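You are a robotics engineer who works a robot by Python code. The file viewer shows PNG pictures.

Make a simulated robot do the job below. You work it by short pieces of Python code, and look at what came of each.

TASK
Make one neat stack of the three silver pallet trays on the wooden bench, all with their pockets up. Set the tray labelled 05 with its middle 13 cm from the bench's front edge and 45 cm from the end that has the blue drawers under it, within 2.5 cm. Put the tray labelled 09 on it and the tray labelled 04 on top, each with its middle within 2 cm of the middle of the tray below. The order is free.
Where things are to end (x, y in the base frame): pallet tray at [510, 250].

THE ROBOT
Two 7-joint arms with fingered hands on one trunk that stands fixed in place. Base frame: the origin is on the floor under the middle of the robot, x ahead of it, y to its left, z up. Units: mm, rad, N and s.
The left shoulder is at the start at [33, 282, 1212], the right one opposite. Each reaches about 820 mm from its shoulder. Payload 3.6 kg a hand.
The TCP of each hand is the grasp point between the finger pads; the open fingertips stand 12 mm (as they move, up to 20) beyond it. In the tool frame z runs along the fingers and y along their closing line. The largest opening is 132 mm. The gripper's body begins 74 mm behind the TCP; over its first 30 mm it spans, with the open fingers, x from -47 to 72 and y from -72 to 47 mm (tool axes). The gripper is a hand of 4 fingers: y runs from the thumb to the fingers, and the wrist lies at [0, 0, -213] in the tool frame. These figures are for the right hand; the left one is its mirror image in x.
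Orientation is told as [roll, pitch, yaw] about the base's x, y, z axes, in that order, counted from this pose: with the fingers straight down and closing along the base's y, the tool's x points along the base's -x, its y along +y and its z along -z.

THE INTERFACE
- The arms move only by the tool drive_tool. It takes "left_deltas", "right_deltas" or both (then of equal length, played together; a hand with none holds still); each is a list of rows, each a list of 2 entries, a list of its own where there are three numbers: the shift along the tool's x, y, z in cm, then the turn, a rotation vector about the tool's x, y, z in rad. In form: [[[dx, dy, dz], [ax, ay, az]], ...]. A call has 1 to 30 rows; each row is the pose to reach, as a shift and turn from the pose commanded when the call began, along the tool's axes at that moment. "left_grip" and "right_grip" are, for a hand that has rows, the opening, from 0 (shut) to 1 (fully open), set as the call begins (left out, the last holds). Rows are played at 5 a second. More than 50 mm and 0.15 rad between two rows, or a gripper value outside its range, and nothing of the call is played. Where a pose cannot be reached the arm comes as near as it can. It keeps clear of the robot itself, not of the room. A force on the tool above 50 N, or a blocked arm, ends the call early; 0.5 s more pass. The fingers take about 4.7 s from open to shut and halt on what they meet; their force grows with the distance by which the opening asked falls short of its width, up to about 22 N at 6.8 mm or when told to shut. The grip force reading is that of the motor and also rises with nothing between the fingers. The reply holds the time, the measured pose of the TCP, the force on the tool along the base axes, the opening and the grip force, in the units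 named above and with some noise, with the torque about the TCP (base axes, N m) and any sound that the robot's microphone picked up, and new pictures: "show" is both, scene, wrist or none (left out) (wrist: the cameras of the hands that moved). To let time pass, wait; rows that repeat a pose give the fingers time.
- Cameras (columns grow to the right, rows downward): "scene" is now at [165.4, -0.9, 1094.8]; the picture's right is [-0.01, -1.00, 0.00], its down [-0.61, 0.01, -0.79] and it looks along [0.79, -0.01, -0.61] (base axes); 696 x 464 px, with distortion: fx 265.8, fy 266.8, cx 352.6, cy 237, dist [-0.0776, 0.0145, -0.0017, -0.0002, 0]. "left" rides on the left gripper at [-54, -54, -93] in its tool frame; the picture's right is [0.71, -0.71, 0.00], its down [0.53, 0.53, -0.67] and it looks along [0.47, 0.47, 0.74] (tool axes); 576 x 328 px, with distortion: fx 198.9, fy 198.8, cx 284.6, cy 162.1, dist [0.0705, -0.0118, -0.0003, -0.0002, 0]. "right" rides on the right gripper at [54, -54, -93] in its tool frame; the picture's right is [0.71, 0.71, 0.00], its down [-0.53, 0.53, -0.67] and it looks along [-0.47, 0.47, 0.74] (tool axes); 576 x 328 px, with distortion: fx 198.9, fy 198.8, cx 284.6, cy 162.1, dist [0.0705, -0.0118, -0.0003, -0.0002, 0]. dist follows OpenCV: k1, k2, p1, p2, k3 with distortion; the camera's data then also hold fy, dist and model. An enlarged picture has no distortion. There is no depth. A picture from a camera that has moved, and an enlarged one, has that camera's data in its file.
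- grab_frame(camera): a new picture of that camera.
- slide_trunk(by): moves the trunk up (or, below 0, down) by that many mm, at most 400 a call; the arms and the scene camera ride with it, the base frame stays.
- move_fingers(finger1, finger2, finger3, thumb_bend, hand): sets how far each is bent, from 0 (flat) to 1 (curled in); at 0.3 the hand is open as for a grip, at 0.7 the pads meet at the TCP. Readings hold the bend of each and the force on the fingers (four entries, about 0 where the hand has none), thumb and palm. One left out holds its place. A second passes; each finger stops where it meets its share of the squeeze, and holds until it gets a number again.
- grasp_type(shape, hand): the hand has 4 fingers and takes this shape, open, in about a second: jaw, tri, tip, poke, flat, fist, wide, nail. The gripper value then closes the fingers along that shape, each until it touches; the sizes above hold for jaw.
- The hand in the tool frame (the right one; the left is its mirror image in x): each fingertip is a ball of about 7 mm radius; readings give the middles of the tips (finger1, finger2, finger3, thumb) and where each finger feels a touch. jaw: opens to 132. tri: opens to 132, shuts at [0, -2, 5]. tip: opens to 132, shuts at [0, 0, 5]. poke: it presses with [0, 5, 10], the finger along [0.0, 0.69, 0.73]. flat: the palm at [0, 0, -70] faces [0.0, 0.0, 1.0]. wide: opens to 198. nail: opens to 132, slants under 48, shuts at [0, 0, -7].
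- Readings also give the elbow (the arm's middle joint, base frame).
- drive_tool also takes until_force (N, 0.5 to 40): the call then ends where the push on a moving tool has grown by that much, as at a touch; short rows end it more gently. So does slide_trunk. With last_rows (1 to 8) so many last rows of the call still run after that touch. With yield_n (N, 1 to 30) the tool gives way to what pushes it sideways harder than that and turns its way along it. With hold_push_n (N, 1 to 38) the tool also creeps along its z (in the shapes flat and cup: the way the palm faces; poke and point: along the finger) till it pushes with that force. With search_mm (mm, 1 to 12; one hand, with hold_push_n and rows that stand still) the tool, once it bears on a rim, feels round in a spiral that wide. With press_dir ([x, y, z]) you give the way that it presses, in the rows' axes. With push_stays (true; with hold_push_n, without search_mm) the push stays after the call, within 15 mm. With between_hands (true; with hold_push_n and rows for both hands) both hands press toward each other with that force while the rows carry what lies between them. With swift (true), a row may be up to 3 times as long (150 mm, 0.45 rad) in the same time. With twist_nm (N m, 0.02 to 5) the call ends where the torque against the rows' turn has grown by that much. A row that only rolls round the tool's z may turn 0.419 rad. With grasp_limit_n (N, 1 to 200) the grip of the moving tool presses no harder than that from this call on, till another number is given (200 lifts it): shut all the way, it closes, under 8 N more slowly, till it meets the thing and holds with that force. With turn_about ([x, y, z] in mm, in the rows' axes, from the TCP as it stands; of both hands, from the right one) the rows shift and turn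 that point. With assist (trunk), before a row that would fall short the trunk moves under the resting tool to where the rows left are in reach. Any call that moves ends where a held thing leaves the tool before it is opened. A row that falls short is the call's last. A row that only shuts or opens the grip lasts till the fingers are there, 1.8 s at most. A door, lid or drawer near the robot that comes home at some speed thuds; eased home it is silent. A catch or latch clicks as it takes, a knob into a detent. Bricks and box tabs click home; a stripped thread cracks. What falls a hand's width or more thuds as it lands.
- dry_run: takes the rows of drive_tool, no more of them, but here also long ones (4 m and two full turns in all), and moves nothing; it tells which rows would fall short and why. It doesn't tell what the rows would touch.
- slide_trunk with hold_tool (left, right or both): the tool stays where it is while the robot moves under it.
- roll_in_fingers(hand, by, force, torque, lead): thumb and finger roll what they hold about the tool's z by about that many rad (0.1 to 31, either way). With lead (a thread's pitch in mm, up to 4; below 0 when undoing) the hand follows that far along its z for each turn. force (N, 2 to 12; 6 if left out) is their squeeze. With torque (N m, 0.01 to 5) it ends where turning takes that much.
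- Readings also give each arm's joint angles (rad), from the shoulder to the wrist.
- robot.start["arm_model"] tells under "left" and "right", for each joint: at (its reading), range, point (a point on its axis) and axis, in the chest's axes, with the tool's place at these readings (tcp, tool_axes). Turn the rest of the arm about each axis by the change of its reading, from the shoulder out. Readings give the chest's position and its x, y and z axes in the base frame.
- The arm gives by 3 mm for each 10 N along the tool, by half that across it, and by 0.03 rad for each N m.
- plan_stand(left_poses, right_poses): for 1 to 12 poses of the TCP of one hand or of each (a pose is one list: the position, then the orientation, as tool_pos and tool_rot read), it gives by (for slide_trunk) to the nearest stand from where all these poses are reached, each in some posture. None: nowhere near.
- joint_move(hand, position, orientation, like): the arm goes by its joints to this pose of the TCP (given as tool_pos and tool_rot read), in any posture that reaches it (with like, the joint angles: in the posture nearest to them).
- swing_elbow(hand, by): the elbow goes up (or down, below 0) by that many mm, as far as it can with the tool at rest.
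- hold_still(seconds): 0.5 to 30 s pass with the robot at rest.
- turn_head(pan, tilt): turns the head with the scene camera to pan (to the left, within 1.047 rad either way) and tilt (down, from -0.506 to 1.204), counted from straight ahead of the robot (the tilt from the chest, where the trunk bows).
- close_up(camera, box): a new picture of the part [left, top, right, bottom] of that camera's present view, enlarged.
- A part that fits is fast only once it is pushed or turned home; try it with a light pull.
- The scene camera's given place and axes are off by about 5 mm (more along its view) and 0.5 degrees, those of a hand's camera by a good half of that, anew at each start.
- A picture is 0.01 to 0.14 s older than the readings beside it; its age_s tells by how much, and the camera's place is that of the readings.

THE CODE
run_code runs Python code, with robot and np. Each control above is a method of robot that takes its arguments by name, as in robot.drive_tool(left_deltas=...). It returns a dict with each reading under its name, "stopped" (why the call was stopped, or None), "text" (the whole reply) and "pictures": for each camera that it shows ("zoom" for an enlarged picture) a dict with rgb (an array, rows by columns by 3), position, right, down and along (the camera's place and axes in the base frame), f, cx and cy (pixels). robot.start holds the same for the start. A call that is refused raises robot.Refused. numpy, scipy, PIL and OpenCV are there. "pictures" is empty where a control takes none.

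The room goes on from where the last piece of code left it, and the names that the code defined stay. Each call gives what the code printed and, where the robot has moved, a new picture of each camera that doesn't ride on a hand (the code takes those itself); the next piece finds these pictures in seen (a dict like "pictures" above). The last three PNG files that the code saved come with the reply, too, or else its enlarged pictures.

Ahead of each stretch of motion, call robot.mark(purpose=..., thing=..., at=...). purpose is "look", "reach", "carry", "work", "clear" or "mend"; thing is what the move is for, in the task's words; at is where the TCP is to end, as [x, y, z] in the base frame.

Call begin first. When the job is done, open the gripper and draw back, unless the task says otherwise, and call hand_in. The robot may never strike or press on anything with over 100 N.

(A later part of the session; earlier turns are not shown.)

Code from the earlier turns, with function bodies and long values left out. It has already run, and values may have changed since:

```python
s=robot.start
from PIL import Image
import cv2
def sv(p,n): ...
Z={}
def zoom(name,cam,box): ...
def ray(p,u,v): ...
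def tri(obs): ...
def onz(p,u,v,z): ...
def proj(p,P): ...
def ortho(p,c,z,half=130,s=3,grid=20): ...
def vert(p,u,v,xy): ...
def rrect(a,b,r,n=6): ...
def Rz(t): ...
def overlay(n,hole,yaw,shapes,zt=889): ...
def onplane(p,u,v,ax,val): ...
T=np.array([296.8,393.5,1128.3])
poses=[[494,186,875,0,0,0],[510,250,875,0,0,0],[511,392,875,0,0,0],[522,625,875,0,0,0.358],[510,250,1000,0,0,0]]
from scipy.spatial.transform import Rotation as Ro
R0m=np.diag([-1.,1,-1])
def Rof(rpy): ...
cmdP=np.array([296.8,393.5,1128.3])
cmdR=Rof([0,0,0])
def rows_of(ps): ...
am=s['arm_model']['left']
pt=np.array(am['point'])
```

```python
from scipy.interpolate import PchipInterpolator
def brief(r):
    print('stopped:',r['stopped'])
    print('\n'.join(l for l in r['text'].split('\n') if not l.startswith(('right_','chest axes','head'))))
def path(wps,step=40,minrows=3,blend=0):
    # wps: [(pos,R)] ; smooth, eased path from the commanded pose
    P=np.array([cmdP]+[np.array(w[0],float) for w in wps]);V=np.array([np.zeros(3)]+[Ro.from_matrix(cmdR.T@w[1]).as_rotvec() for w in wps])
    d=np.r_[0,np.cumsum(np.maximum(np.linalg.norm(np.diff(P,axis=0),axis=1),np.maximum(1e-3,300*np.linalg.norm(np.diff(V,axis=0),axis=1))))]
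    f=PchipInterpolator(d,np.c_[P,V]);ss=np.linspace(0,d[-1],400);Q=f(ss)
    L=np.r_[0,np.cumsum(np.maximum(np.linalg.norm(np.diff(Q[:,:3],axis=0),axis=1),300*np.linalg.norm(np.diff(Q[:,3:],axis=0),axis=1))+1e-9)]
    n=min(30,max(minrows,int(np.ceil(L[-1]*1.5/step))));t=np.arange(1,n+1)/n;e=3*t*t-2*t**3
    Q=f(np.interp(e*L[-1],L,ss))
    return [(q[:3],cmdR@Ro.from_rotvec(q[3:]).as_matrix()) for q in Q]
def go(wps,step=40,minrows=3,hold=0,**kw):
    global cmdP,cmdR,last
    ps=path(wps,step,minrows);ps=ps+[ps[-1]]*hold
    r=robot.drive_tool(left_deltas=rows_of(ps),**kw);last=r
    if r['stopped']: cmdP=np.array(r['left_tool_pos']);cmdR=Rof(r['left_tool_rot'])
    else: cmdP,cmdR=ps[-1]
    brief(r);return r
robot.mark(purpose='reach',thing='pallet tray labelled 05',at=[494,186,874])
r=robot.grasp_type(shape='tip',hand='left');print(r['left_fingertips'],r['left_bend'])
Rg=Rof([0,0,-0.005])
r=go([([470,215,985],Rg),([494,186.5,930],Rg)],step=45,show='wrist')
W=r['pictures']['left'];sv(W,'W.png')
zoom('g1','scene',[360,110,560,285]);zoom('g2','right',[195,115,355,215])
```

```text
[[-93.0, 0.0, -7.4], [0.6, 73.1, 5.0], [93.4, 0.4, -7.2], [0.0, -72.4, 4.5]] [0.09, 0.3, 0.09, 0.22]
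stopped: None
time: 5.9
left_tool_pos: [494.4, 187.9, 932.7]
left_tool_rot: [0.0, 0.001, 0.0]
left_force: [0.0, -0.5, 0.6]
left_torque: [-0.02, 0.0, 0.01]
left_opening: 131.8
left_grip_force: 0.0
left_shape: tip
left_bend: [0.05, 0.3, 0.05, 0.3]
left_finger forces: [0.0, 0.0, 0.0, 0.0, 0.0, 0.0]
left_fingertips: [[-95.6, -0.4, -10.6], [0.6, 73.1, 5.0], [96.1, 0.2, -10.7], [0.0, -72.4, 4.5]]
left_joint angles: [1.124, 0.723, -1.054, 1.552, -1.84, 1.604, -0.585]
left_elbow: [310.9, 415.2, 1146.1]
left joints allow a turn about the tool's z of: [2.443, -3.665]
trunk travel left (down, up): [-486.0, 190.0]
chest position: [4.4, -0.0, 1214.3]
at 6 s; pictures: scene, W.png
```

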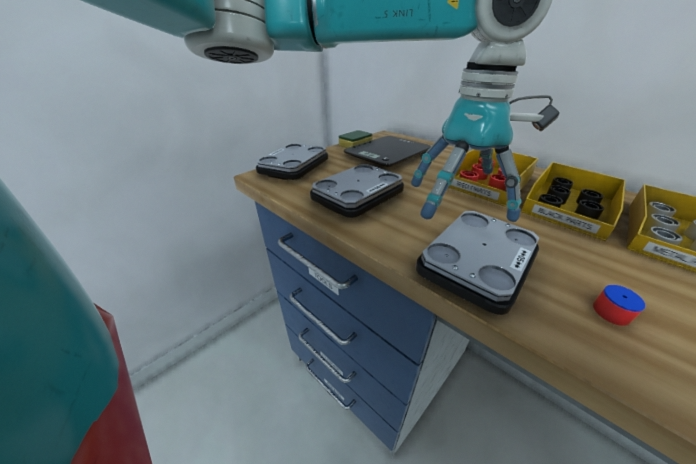

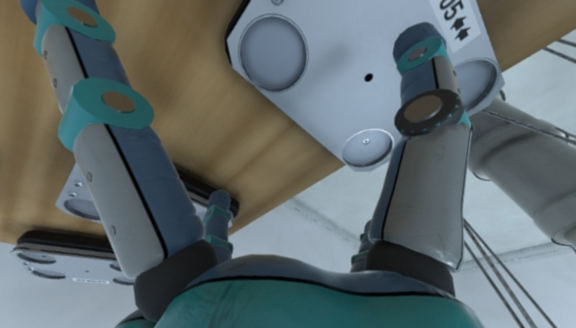

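```python
print(last['text'])
zoom('d05','scene',[405,200,555,320]);zoom('e05','right',[190,95,330,185])
W=robot.grab_frame(camera='left')['pictures']['left']
print(onz(W,368.5,77,889))
Image.fromarray(np.hstack([ortho(n,(470,150),889,120,2) for n in('d05','e05',W)])).save('o1.png')
sv(Z['d05'],'o2.png');sv(Z['e05'],'o3.png')
```

```text
time: 5.9
left_tool_pos: [494.4, 187.9, 932.7]
left_tool_rot: [0.0, 0.001, 0.0]
left_force: [0.0, -0.5, 0.6]
left_torque: [-0.02, 0.0, 0.01]
left_opening: 131.8
left_grip_force: 0.0
left_shape: tip
left_bend: [0.05, 0.3, 0.05, 0.3]
left_finger forces: [0.0, 0.0, 0.0, 0.0, 0.0, 0.0]
left_fingertips: [[-95.6, -0.4, -10.6], [0.6, 73.1, 5.0], [96.1, 0.2, -10.7], [0.0, -72.4, 4.5]]
left_joint angles: [1.124, 0.723, -1.054, 1.552, -1.84, 1.604, -0.585]
left_elbow: [310.9, 415.2, 1146.1]
right_tool_pos: [288.6, 33.9, 1160.3]
right_tool_rot: [0.0, 0.0, 0.002]
right_force: [1.0, -0.2, 0.0]
right_torque: [-0.03, 0.0, -0.01]
right_opening: 131.8
right_grip_force: 0.1
right_shape: jaw
right_bend: [0.3, 0.3, 0.3, 0.3]
right_finger forces: [0.1, 0.1, 0.1, 0.1, 0.0, 0.0]
right_fingertips: [[71.7, -0.4, 5.7], [-0.3, 71.9, 4.7], [-72.3, 0.1, 5.0], [0.2, -72.6, 4.7]]
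right_joint angles: [1.817, 0.374, -1.056, 1.815, 1.868, -1.721, 0.297]
right_elbow: [345.4, -247.8, 1321.0]
left joints allow a turn about the tool's z of: [2.443, -3.665]
trunk travel left (down, up): [-486.0, 190.0]
chest position: [4.4, -0.0, 1214.3]
chest axes: [[0.9999, -0.0002, -0.0122], [0.0002, 1.0, 0.0], [0.0122, 0.0, 0.9999]]
head pan, tilt: [0.75, 0.621]
[476.  130.4 889. ]
at 6 s; pictures: o1.png, o2.png, o3.png
```

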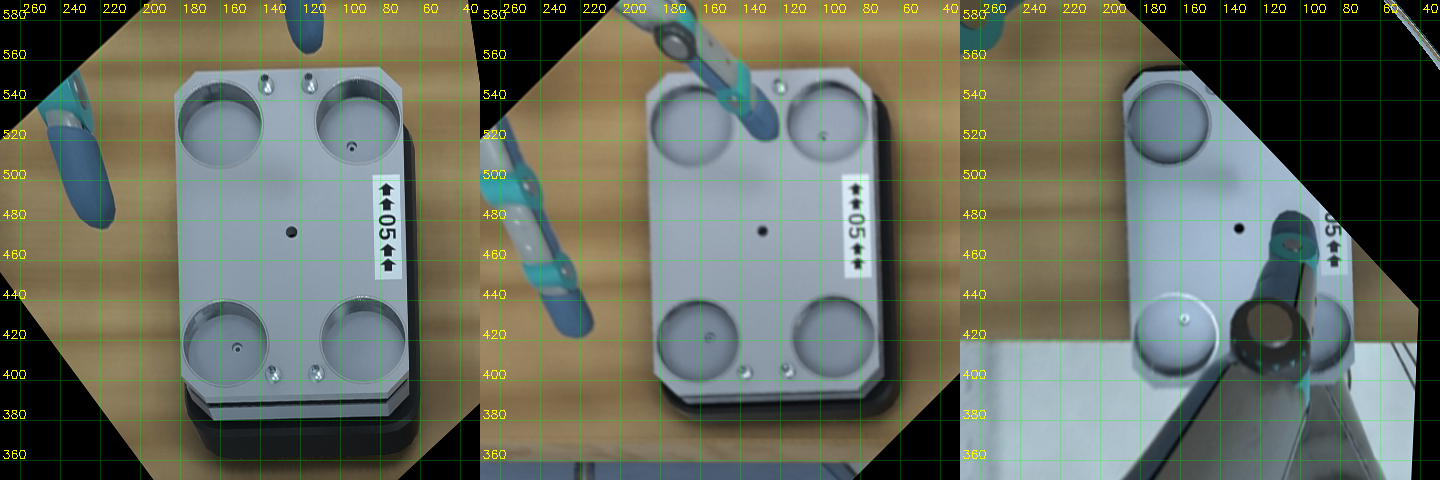

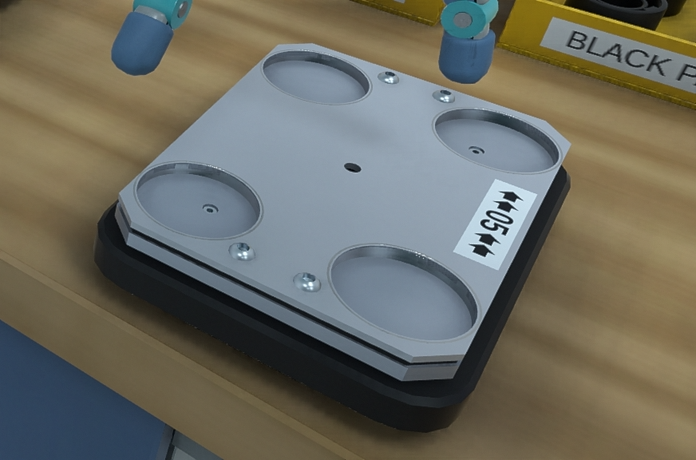

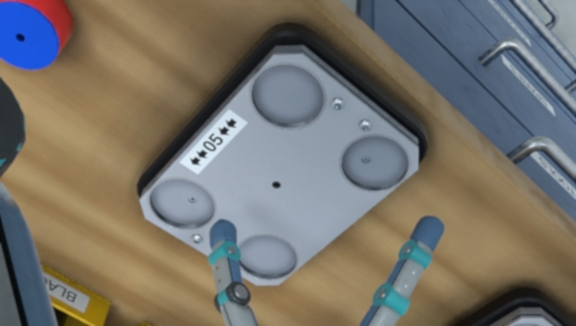

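```python
def tips(r): return np.array(r['left_tool_pos'])+np.array(r['left_fingertips'])@Rof(r['left_tool_rot']).T
r=robot.grab_frame(camera='left');print(r['text'][:300])
tp=tips(last);print(tp)
def drawtips(p,tp,s=1):
    im=cv2.resize(p['rgb'],None,fx=s,fy=s,interpolation=cv2.INTER_CUBIC)
    for t in tp:
        d=t-p['position'];d/=np.linalg.norm(d);a=np.cross(d,[0,0,1]);a/=np.linalg.norm(a);b=np.cross(d,a)
        th=np.linspace(0,6.283,30);Q=t+7*(np.outer(np.cos(th),a)+np.outer(np.sin(th),b))
        cv2.polylines(im,[np.round(((proj(p,Q)+.5)*s-.5)*16).astype(np.int32)],True,(255,0,0),1,cv2.LINE_AA,4)
    return im
Image.fromarray(drawtips(Z['d05'],tp)).save('o1.png');Image.fromarray(drawtips(Z['e05'],tp,2)).save('o2.png');Image.fromarray(drawtips(W,tp,2)).save('o3.png')
print(tri([('d05',352.5,167.5),('e05',276,185),(W,368.5,77)]),tri([('e05',276,185),(W,368.5,77)]))
```

```text
taken
[[590.  187.5 943.2]
 [493.8 261.  927.7]
 [398.3 188.1 943.5]
 [494.4 115.5 928.2]]
(array([475.6, 128.2, 888. ]), array([3.6, 1.4, 2.2])) (array([475.6, 130.1, 887.9]), array([0.4, 0.4]))
at 6 s; pictures: o1.png, o2.png, o3.png
```

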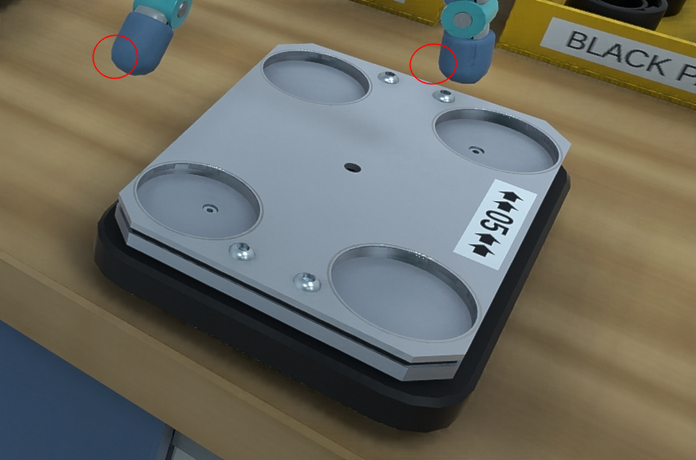

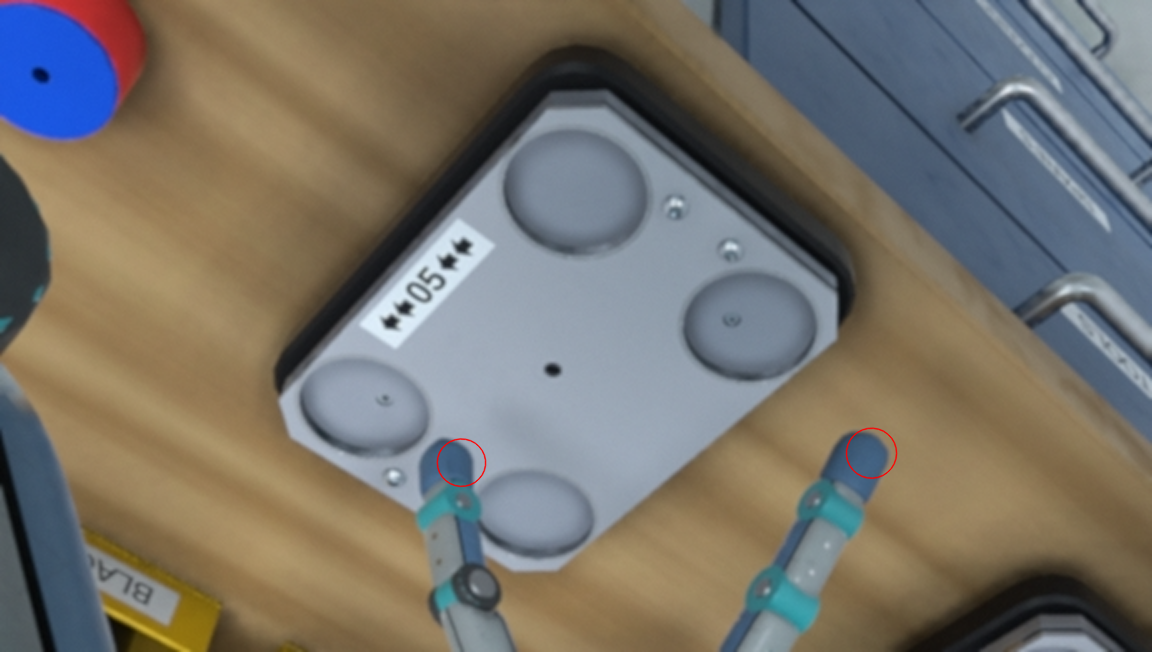

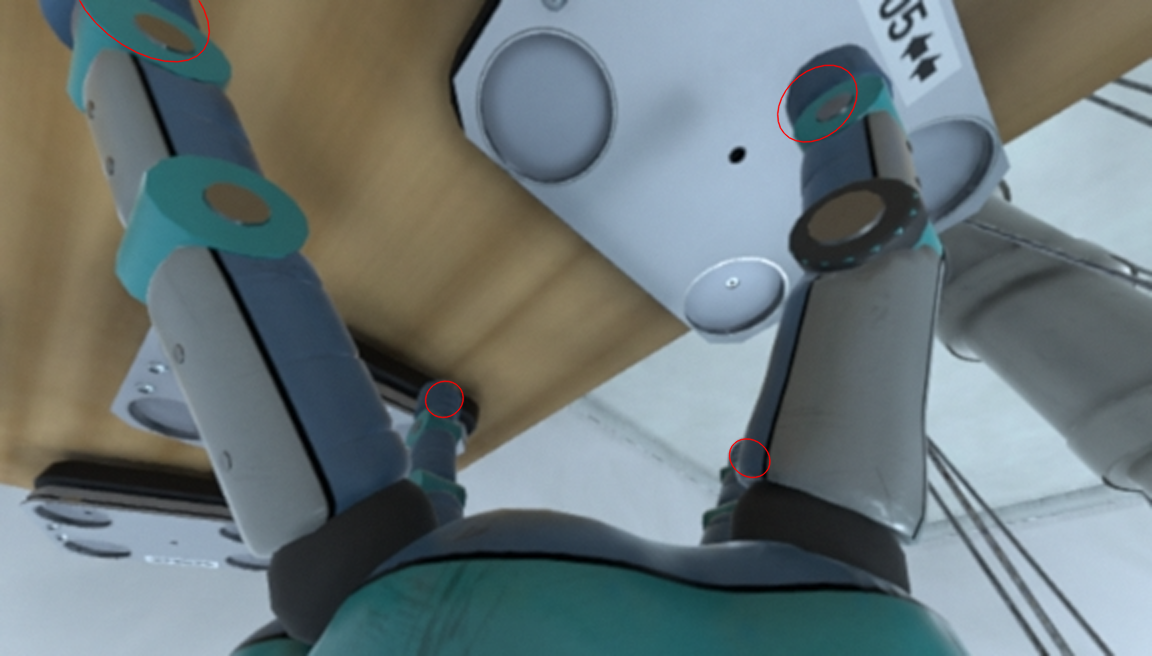

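```python
robot.mark(purpose='reach',thing='pallet tray labelled 05',at=[475.5,131,874])
Rg=Rof([0,0,0.022])
r=go([([476.5,134,920],Rg),([475.5,131.2,894],Rg)],step=25,hold=1,show='wrist')
W=r['pictures']['left'];sv(W,'W.png')
zoom('d05','scene',[395,190,565,320]);zoom('e05','right',[190,95,330,185])
sv(Z['d05'],'o2.png');Image.fromarray(cv2.resize(Z['e05']['rgb'],None,fx=2,fy=2,interpolation=cv2.INTER_CUBIC)).save('o3.png')
```

```text
stopped: None
time: 7.5
left_tool_pos: [474.9, 132.5, 895.3]
left_tool_rot: [0.001, 0.001, 0.02]
left_force: [0.1, -0.1, 1.0]
left_torque: [0.0, 0.01, 0.01]
left_opening: 131.8
left_grip_force: 0.0
left_shape: tip
left_bend: [0.05, 0.3, 0.05, 0.3]
left_finger forces: [0.1, 0.1, 0.0, 0.0, 0.0, 0.1]
left_fingertips: [[-95.6, -0.4, -10.6], [0.6, 73.1, 5.0], [96.1, 0.2, -10.7], [0.0, -72.4, 4.5]]
left_joint angles: [1.107, 0.585, -1.121, 1.534, -1.913, 1.564, -0.45]
left_elbow: [320.9, 378.3, 1123.4]
left joints allow a turn about the tool's z of: [2.618, -3.665]
trunk travel left (down, up): [-493.0, 183.0]
chest position: [4.4, -0.0, 1214.3]
at 8 s; pictures: scene, W.png, o2.png, o3.png
```

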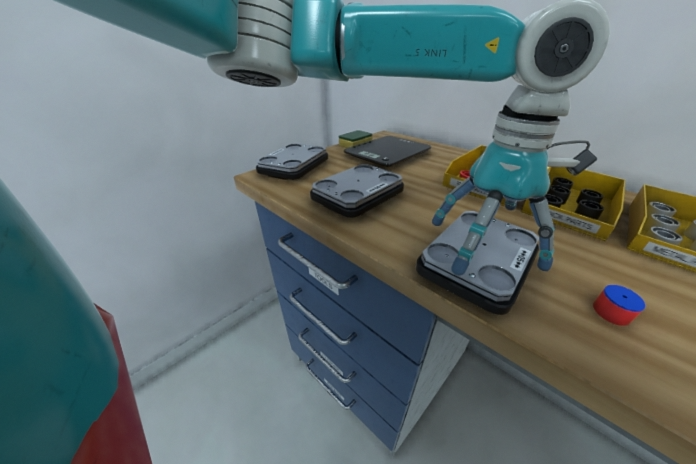

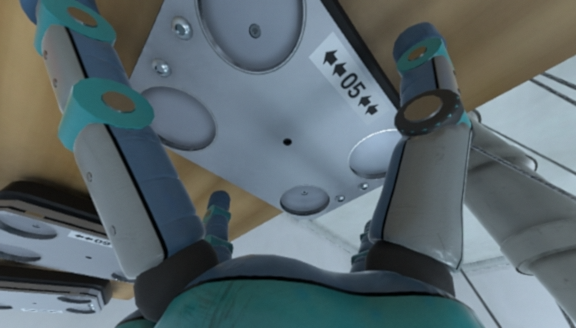

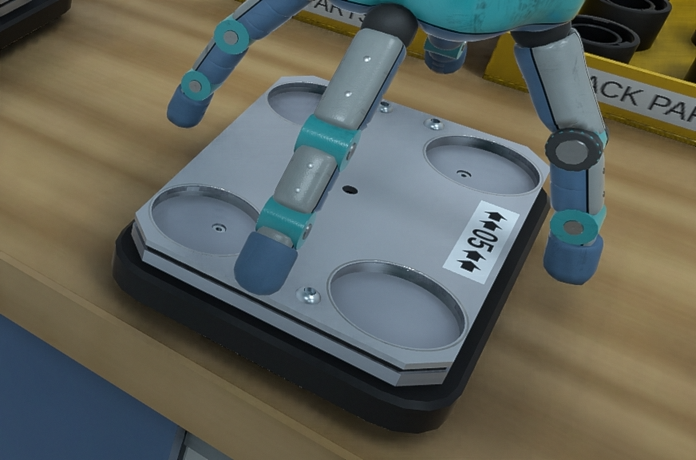

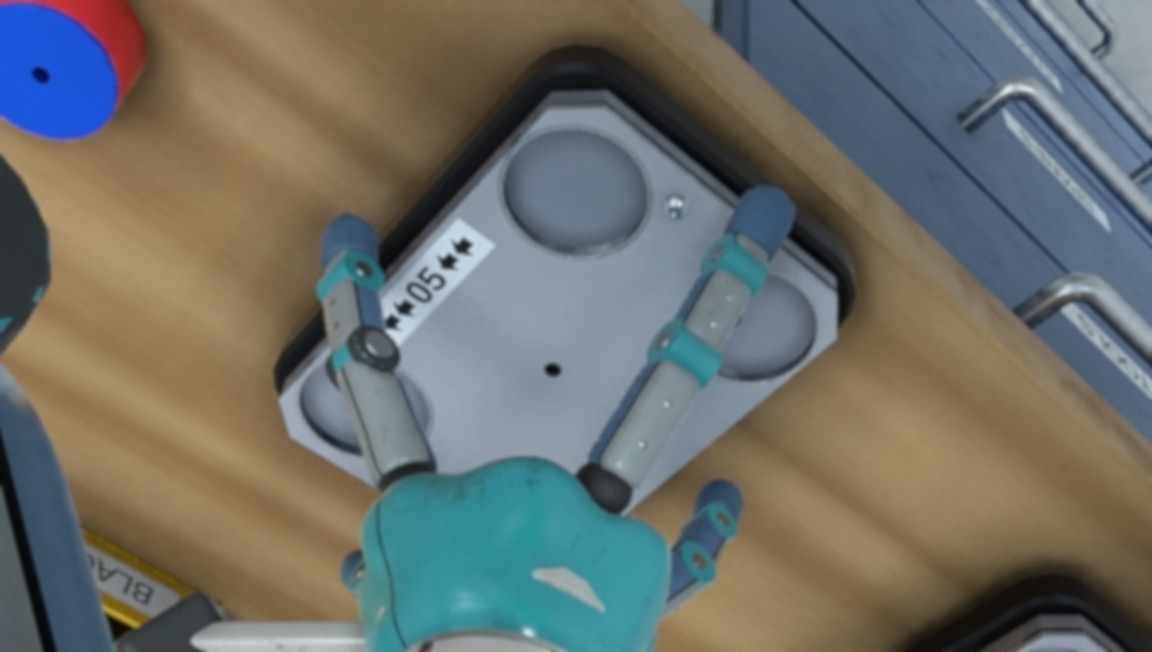

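```python
print(onz(W,287,142,889),onz(W,287,142,888))
r=go([([475.5,131.0,874],Rg)],step=10,until_force=4,show='wrist')
W=r['pictures']['left'];sv(W,'W.png')
zoom('d05','scene',[395,190,565,320]);sv(Z['d05'],'o2.png')
```

```text
[476.8 129.7 889. ] [476.3 130.2 888. ]
stopped: None
time: 8.8
left_tool_pos: [474.7, 131.2, 876.4]
left_tool_rot: [0.001, 0.001, 0.02]
left_force: [-0.3, 0.0, -0.6]
left_torque: [-0.01, -0.01, -0.01]
left_opening: 131.8
left_grip_force: 0.0
left_shape: tip
left_bend: [0.05, 0.3, 0.05, 0.3]
left_finger forces: [0.1, 0.0, 0.0, 0.1, 0.0, 0.0]
left_fingertips: [[-95.6, -0.4, -10.6], [0.6, 73.1, 5.0], [96.1, 0.2, -10.7], [0.0, -72.4, 4.5]]
left_joint angles: [1.086, 0.569, -1.14, 1.503, -1.936, 1.531, -0.464]
left_elbow: [315.4, 373.4, 1116.2]
left joints allow a turn about the tool's z of: [2.618, -3.84]
trunk travel left (down, up): [-493.0, 183.0]
chest position: [4.5, 0.1, 1214.3]
at 9 s; pictures: scene, W.png, o2.png
```

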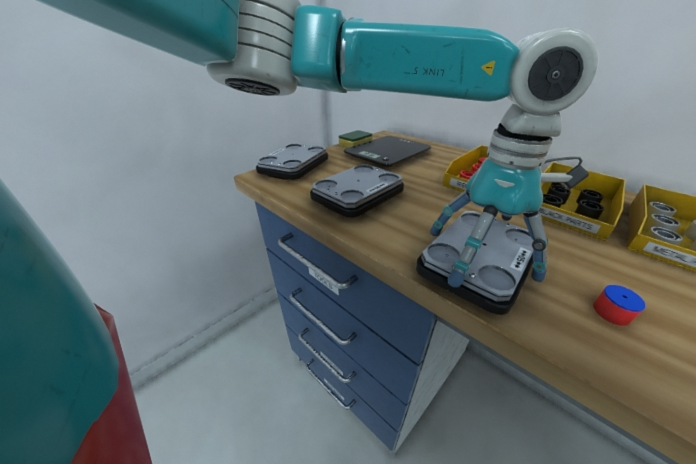

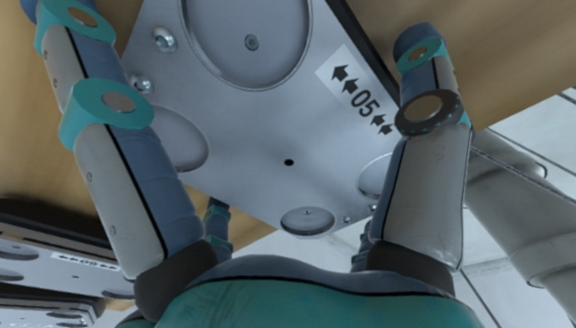

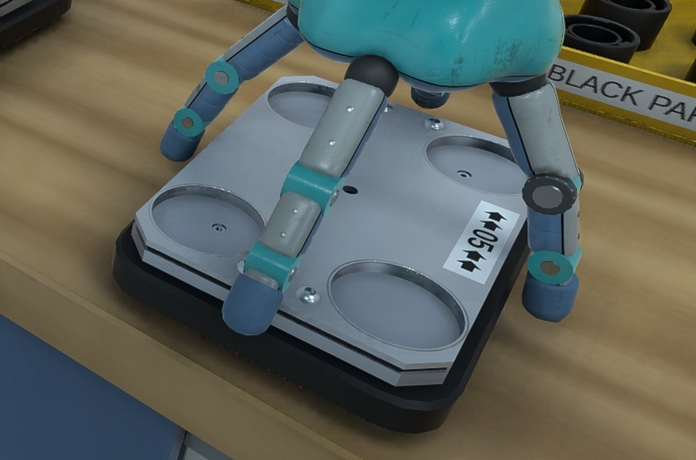

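```python
r=go([([476,131.0,872],Rg)],step=10,minrows=1,hold=5,left_grip=0.0,show='wrist')
W=r['pictures']['left'];sv(W,'W.png')
zoom('d05','scene',[395,190,565,320]);sv(Z['d05'],'o2.png')
```

```text
stopped: None
time: 10.1
left_tool_pos: [475.2, 132.9, 875.2]
left_tool_rot: [0.001, 0.001, 0.02]
left_force: [-1.0, 0.2, 1.6]
left_mean force: [-0.58, 0.0, 0.98]
left_torque: [-0.05, 0.06, 0.0]
left_opening: 122.1
left_grip_force: 22.0
left_shape: tip
left_bend: [0.12, 0.34, 0.11, 0.33]
left_finger forces: [2.3, 21.9, 2.3, 0.0, 21.2, 0.0]
left_fingertips: [[-90.4, 1.0, -4.1], [0.3, 66.4, 6.0], [91.9, -0.6, -5.0], [0.0, -66.8, 6.1]]
left_touch: [[-80.5, 0.1, -9.3], [0.0, 62.8, 5.5], [82.5, 0.2, -10.2], [0.2, -63.0, 4.4]]
left_joint angles: [1.084, 0.571, -1.141, 1.503, -1.937, 1.527, -0.466]
left_elbow: [318.0, 375.1, 1112.0]
left joints allow a turn about the tool's z of: [2.618, -3.84]
trunk travel left (down, up): [-493.0, 183.0]
chest position: [4.2, 0.1, 1214.3]
at 10 s; pictures: scene, W.png, o2.png
```

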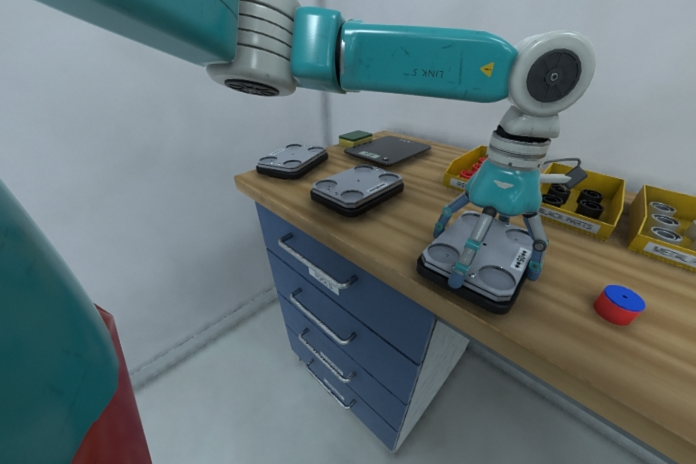

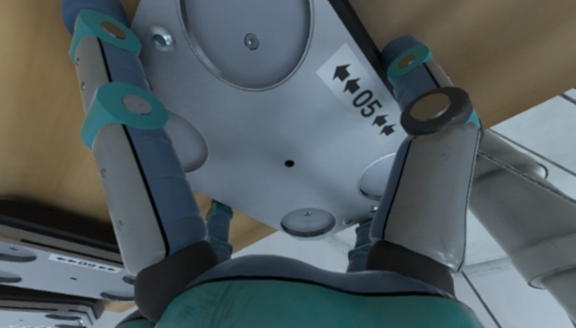

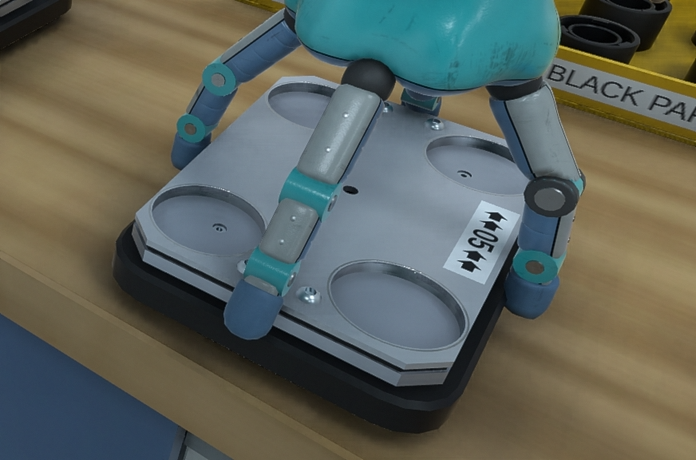

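```python
G05=last
robot.mark(purpose='carry',thing='pallet tray labelled 05',at=[510,246,874])
Rp=Rof([0,0,0.0])
r=go([([477,134,897],Rg),([495,190,910],Rof([0,0,.01])),([510,244,896],Rp)],step=28,show='wrist')
W=r['pictures']['left'];sv(W,'W.png')
zoom('d05','scene',[300,140,510,280]);sv(Z['d05'],'o2.png')
zoom('e05','right',[230,130,370,220]);Image.fromarray(cv2.resize(Z['e05']['rgb'],None,fx=2,fy=2,interpolation=cv2.INTER_CUBIC)).save('o3.png')
```

```text
stopped: None
time: 12.2
left_tool_pos: [508.1, 245.5, 896.9]
left_tool_rot: [0.003, -0.001, -0.001]
left_force: [0.1, -0.2, -5.6]
left_torque: [0.03, 0.0, -0.02]
left_opening: 121.6
left_grip_force: 22.0
left_shape: tip
left_bend: [0.14, 0.34, 0.11, 0.33]
left_finger forces: [3.1, 21.6, 2.4, 0.1, 21.5, 0.1]
left_fingertips: [[-88.7, 0.0, -3.6], [0.3, 66.4, 6.0], [91.9, -0.6, -5.0], [0.0, -66.8, 6.1]]
left_touch: [[-79.5, -0.3, -10.1], [0.4, 63.4, 5.0], [82.1, 0.3, -7.7], [0.5, -63.5, 4.9]]
left_joint angles: [1.061, 0.803, -1.084, 1.482, -1.848, 1.506, -0.73]
left_elbow: [293.0, 441.5, 1140.9]
left joints allow a turn about the tool's z of: [2.269, -4.014]
trunk travel left (down, up): [-493.0, 183.0]
chest position: [4.9, 0.2, 1214.3]
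at 12 s; pictures: scene, W.png, o2.png, o3.png
```

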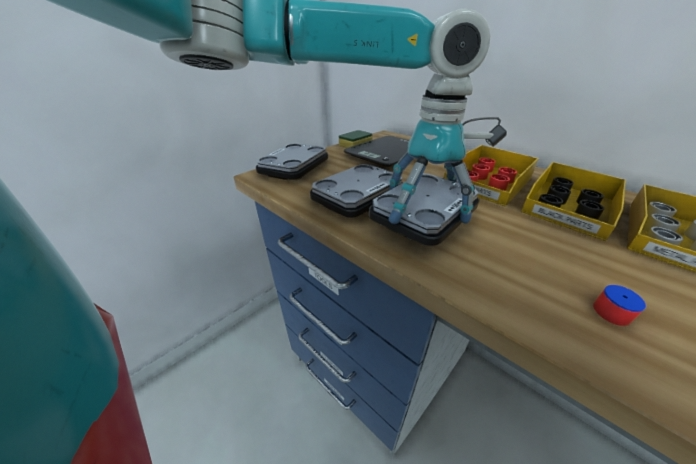

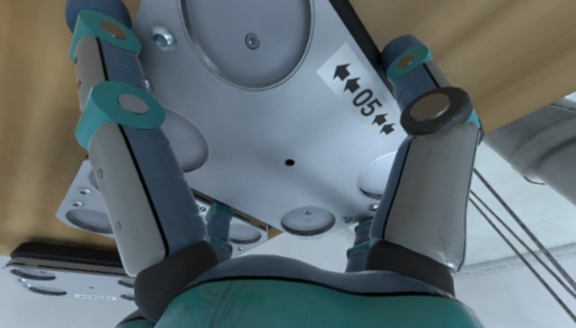

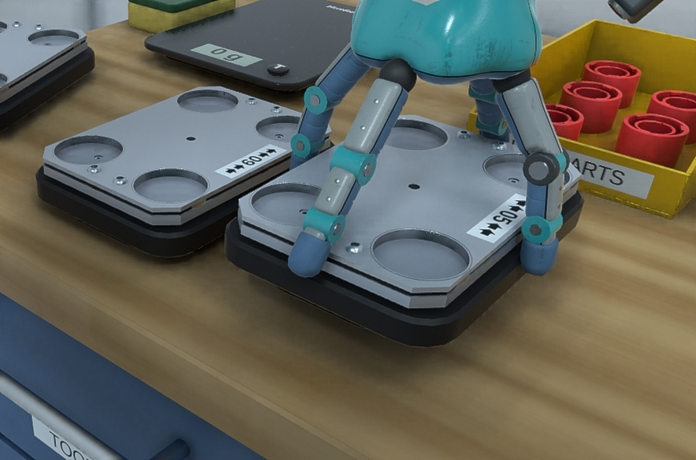

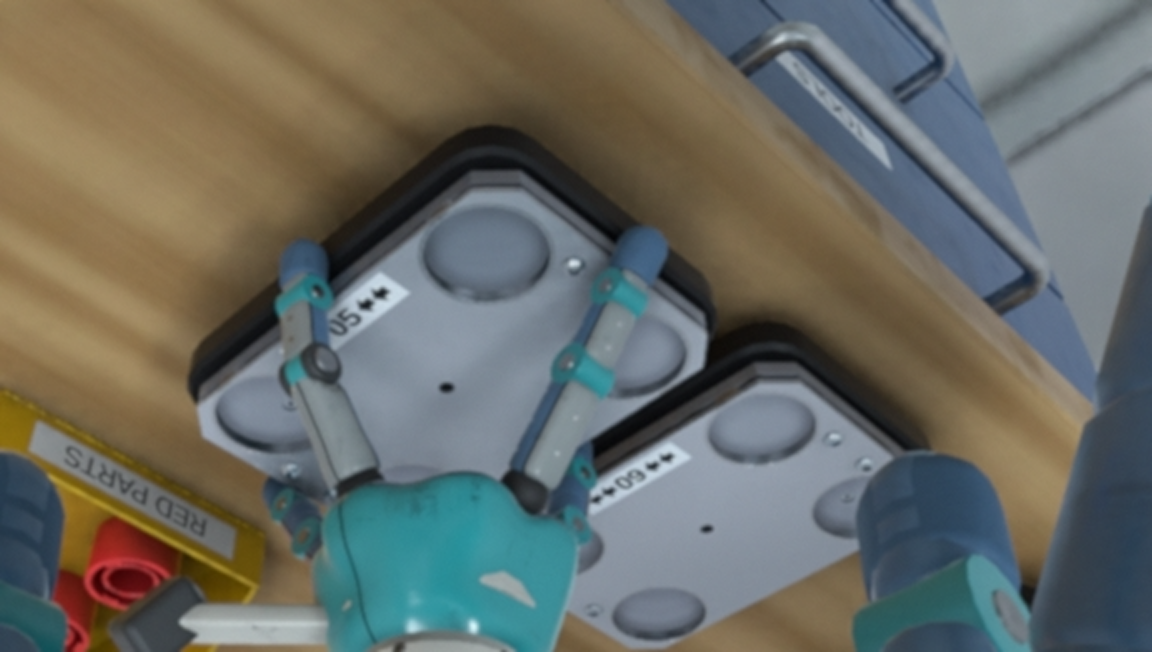

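```python
print(onz('d05',414,186,909.5),onz('d05',191,139,888),onz('e05',223,193.5,909.5),onz('e05',353,264,888))
r=go([([511.5,245,882],Rp),([511.5,245,870],Rp)],step=6,until_force=5,show='wrist')
```

```text
[510.7 238.  909.5] [513.4 392.5 888. ] [509.6 241.6 909.5] [512.7 395.1 888. ]
stopped: stopped in row 7 (left hand): the force on the tool changed by as much as was asked; the commanded pose now lies on the row's line, as far along as the tool got
time: 14.2
left_tool_pos: [510.4, 246.9, 876.2]
left_tool_rot: [0.003, 0.001, 0.001]
left_force: [-1.4, -1.3, -4.9]
left_torque: [-0.02, 0.08, 0.01]
left_opening: 121.6
left_grip_force: 21.6
left_shape: tip
left_bend: [0.14, 0.34, 0.11, 0.33]
left_finger forces: [3.0, 21.4, 2.6, 0.1, 21.8, 0.1]
left_fingertips: [[-88.7, 0.0, -3.6], [0.3, 66.4, 6.0], [91.9, -0.6, -5.0], [0.0, -66.8, 6.1]]
left_touch: [[-79.7, 0.3, -9.3], [0.8, 63.1, 4.3], [81.9, -0.1, -9.0], [0.3, -63.9, 4.8]]
left_joint angles: [1.04, 0.78, -1.101, 1.436, -1.868, 1.468, -0.752]
left_elbow: [291.3, 433.3, 1127.3]
left joints allow a turn about the tool's z of: [2.269, -4.189]
trunk travel left (down, up): [-493.0, 183.0]
chest position: [4.8, 0.1, 1214.2]
stopped in row 7 (left hand): the force on the tool changed by as much as was asked; the commanded pose now lies on the row's line, as far along as the tool got
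at 14 s; pictures: scene
```

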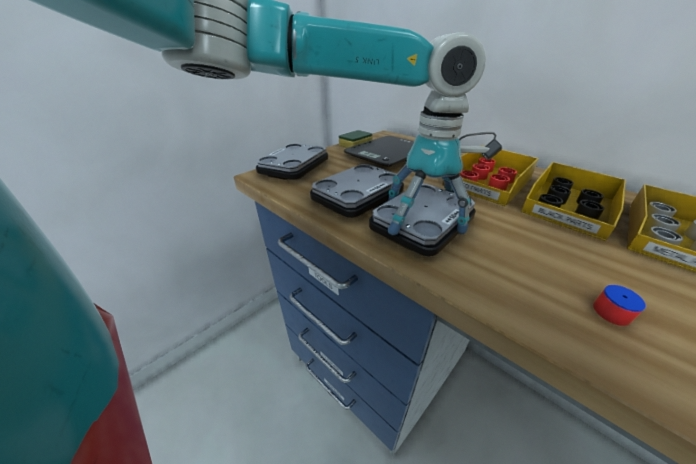

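```python
robot.mark(purpose='clear',thing='pallet tray labelled 05',at=[510,247,915])
r=go([(cmdP+[0,0,-1.5],cmdR)],minrows=1,hold=3,left_grip=1.0,show='wrist')
P05=r;W5=r['pictures']['left']
if r['left_opening']>130 and not r['stopped']:
    robot.mark(purpose='reach',thing='pallet tray labelled 09',at=[510,399,874])
    Rg=Rof([0,0,-0.004])
    r=go([([cmdP[0],cmdP[1],912],Rp),([510,320,942],Rp),([510,397,925],Rg),([510,398,912],Rg)],step=35,show='wrist')
W=r['pictures']['left'];sv(W,'W.png')
zoom('d09','scene',[300,140,510,280]);sv(Z['d09'],'o2.png')
zoom('e09','right',[230,130,370,220])
Image.fromarray(np.hstack([ortho(n,(510,325),888,160,2) for n in('e09',W)])).save('o1.png')
```

```text
stopped: None
time: 15.9
left_tool_pos: [511.0, 246.6, 875.1]
left_tool_rot: [0.003, 0.001, -0.001]
left_force: [0.3, 0.4, 3.0]
left_mean force: [0.22, 0.33, 1.21]
left_torque: [0.01, 0.03, 0.03]
left_opening: 132.2
left_grip_force: 0.1
left_shape: tip
left_bend: [0.11, 0.31, 0.09, 0.3]
left_finger forces: [1.2, 0.3, 1.4, 0.1, 0.0, 0.0]
left_fingertips: [[-91.1, -0.3, -5.4], [-0.1, 70.2, 8.3], [91.7, 0.0, -5.8], [0.3, -72.2, 6.2]]
left_touch: [[-80.4, 1.4, -10.2], [-0.2, 62.8, 3.3], [82.1, 0.4, -10.0], -]
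left_joint angles: [1.038, 0.777, -1.103, 1.431, -1.871, 1.464, -0.752]
left_elbow: [294.5, 435.4, 1128.7]
left joints allow a turn about the tool's z of: [2.269, -4.189]
trunk travel left (down, up): [-493.0, 183.0]
chest position: [4.2, -0.0, 1214.3]
stopped: None
time: 18.7
left_tool_pos: [510.2, 397.1, 911.0]
left_tool_rot: [-0.004, 0.001, -0.006]
left_force: [0.7, 0.6, -0.2]
left_torque: [0.02, 0.01, 0.04]
left_opening: 132.2
left_grip_force: 0.0
left_shape: tip
left_bend: [0.07, 0.3, 0.08, 0.3]
left_finger forces: [0.1, 0.0, 0.0, 0.0, 0.1, 0.0]
left_fingertips: [[-93.2, 0.2, -7.1], [-0.7, 73.5, 4.9], [93.0, 0.2, -4.9], [0.3, -72.2, 6.2]]
left_joint angles: [0.972, 1.079, -1.018, 1.412, -1.735, 1.447, -1.079]
left_elbow: [247.5, 511.3, 1163.5]
left joints allow a turn about the tool's z of: [1.92, -4.363]
trunk travel left (down, up): [-493.0, 183.0]
chest position: [4.4, 0.1, 1214.3]
at 19 s; pictures: scene, W.png, o2.png, o1.png
```

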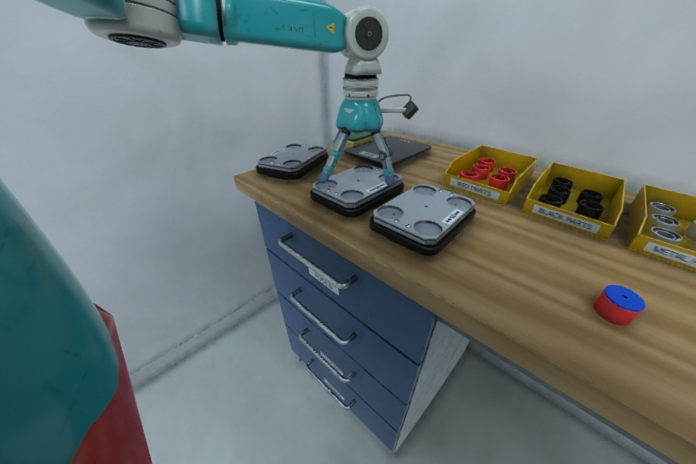

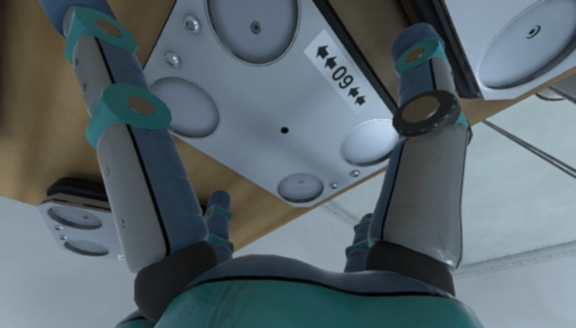

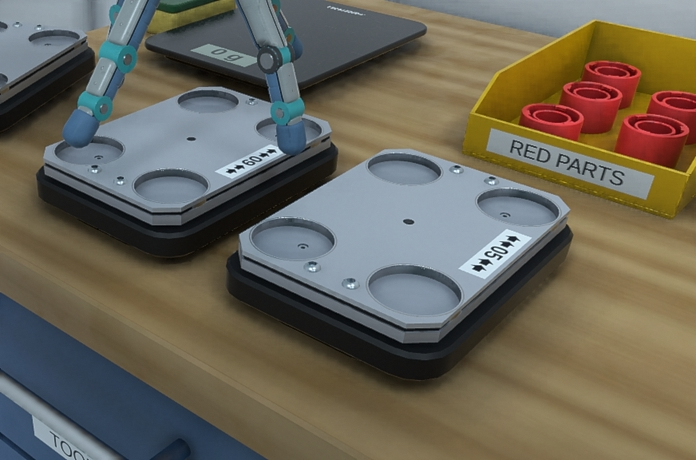

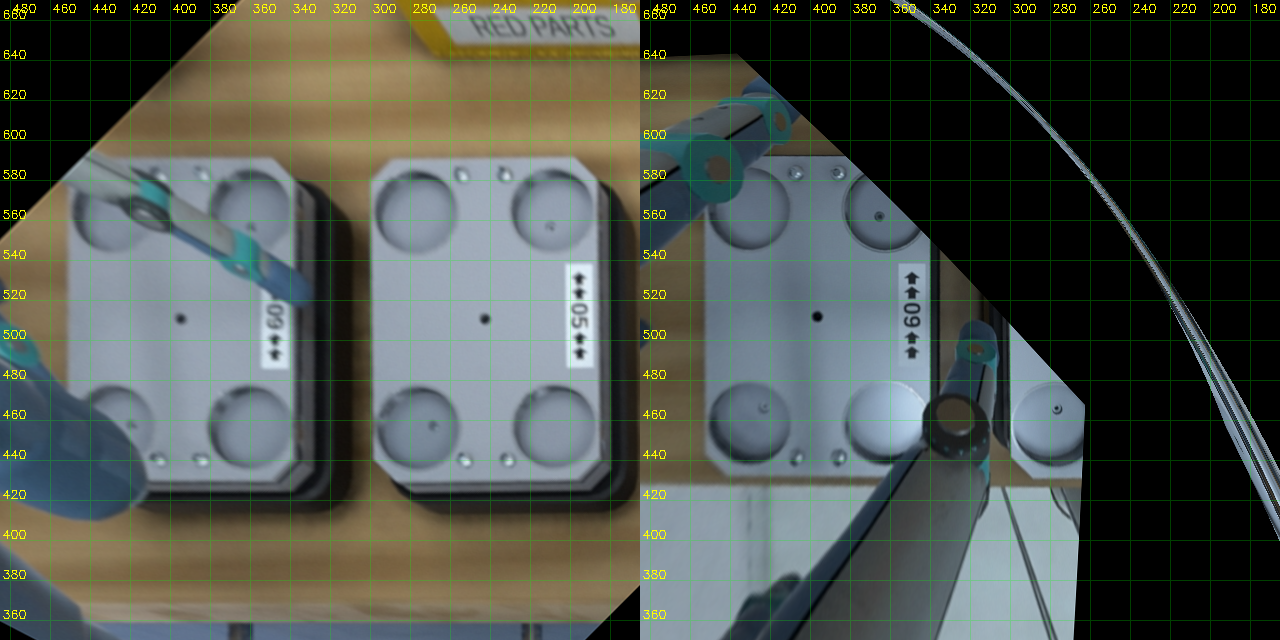

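```python
print(onz(W,284.5,130,888))
r=go([([510,398.7,874],Rg)],step=12,until_force=4,left_grip=1.0,show='wrist')
if r['left_tool_pos'][2]<879:
    r=go([(cmdP+[0,0,875-r['left_tool_pos'][2]],cmdR)],minrows=1,hold=4,left_grip=0.0,show='wrist')
G09=r
W=r['pictures']['left'];sv(W,'W.png')
zoom('d09','scene',[300,140,450,240]);sv(Z['d09'],'o2.png')
```

```text
[511.7 396.4 888. ]
stopped: None
time: 20.8
left_tool_pos: [510.6, 398.1, 873.3]
left_tool_rot: [-0.004, 0.002, -0.006]
left_force: [-0.3, -0.5, 3.0]
left_torque: [-0.02, 0.14, 0.06]
left_opening: 132.2
left_grip_force: 0.0
left_shape: tip
left_bend: [0.07, 0.3, 0.08, 0.3]
left_finger forces: [0.3, 0.0, 2.1, 0.1, 0.0, 0.0]
left_fingertips: [[-93.2, 0.2, -7.1], [-0.7, 73.5, 4.9], [93.0, 0.5, -7.1], [0.3, -72.2, 6.2]]
left_touch: [-, -, [80.5, -0.1, -10.9], -]
left_joint angles: [0.932, 1.033, -1.042, 1.354, -1.768, 1.382, -1.1]
left_elbow: [245.2, 501.6, 1148.3]
left joints allow a turn about the tool's z of: [1.92, -4.189]
trunk travel left (down, up): [-493.0, 183.0]
chest position: [4.1, -0.1, 1214.3]
stopped: None
time: 22.3
left_tool_pos: [510.0, 398.3, 874.8]
left_tool_rot: [-0.005, -0.001, -0.004]
left_force: [0.7, 1.9, 1.4]
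left_mean force: [0.09, 0.97, 0.47]
left_torque: [-0.05, 0.08, -0.02]
left_opening: 122.6
left_grip_force: 21.5
left_shape: tip
left_bend: [0.12, 0.32, 0.12, 0.34]
left_finger forces: [2.8, 21.8, 1.7, 0.0, 20.5, 0.0]
left_fingertips: [[-90.3, -0.4, -4.1], [0.4, 69.4, 5.8], [89.5, -0.2, -5.0], [-0.4, -63.7, 5.6]]
left_touch: [[-81.0, -0.7, -8.5], [0.3, 65.6, 3.8], [80.6, 0.4, -9.0], [0.0, -61.2, 5.2]]
left_joint angles: [0.932, 1.038, -1.038, 1.361, -1.766, 1.382, -1.098]
left_elbow: [244.4, 507.3, 1147.8]
left joints allow a turn about the tool's z of: [1.92, -4.189]
trunk travel left (down, up): [-493.0, 183.0]
chest position: [4.3, 0.2, 1214.3]
at 22 s; pictures: scene, W.png, o2.png
```

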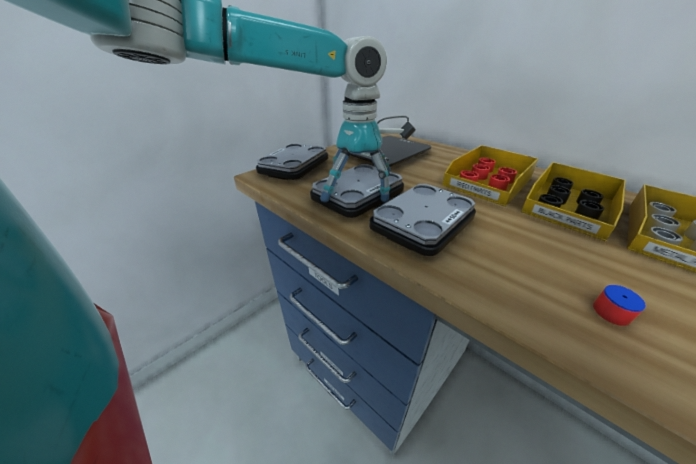

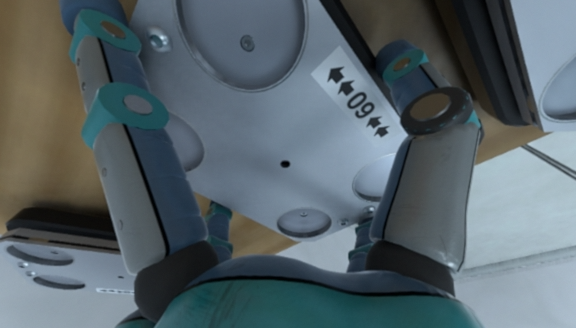

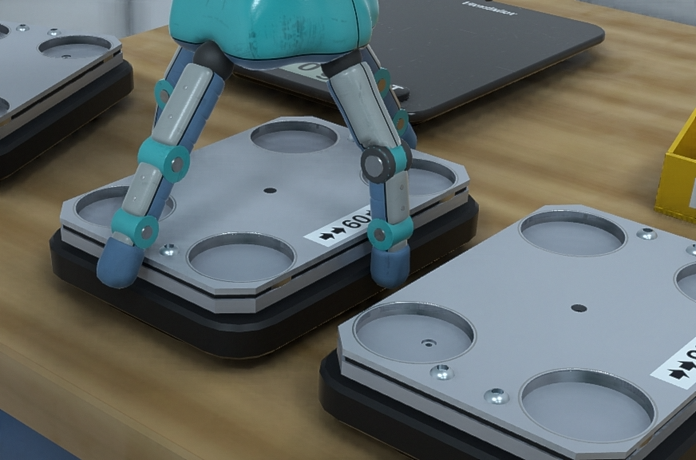

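```python
robot.mark(purpose='carry',thing='pallet tray labelled 09',at=[510,244.5,914])
r=go([([510,396,922],Rg),([510,325,950],Rp),([510.3,244.5,932],Rp)],step=30,show='wrist')
W=r['pictures']['left'];sv(W,'W.png')
zoom('d09','scene',[350,155,500,255]);sv(Z['d09'],'o2.png')
zoom('e09b','right',[230,130,370,220])
Image.fromarray(np.hstack([ortho('e09',(510,245),888,110,2.5),ortho('e09b',(510,245),888+r['left_tool_pos'][2]-875.5,110,2.5)])).save('o1.png')
```

```text
stopped: None
time: 24.9
left_tool_pos: [511.9, 243.4, 932.0]
left_tool_rot: [-0.004, 0.001, -0.004]
left_force: [-0.6, -0.8, -6.2]
left_torque: [-0.02, 0.0, -0.01]
left_opening: 122.4
left_grip_force: 21.9
left_shape: tip
left_bend: [0.12, 0.33, 0.13, 0.34]
left_finger forces: [2.5, 21.3, 2.9, 0.1, 21.1, 0.1]
left_fingertips: [[-90.3, -0.4, -4.1], [0.2, 67.1, 6.0], [89.0, 0.0, -4.9], [-0.6, -65.2, 5.9]]
left_touch: [[-81.3, -0.5, -9.0], [0.1, 65.3, 5.2], [81.0, 0.8, -8.9], [0.1, -60.9, 6.3]]
left_joint angles: [1.119, 0.829, -1.072, 1.504, -1.791, 1.548, -0.723]
left_elbow: [300.5, 440.1, 1158.9]
left joints allow a turn about the tool's z of: [2.269, -3.84]
trunk travel left (down, up): [-493.0, 183.0]
chest position: [3.0, 1.0, 1215.9]
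at 25 s; pictures: scene, W.png, o2.png, o1.png
```

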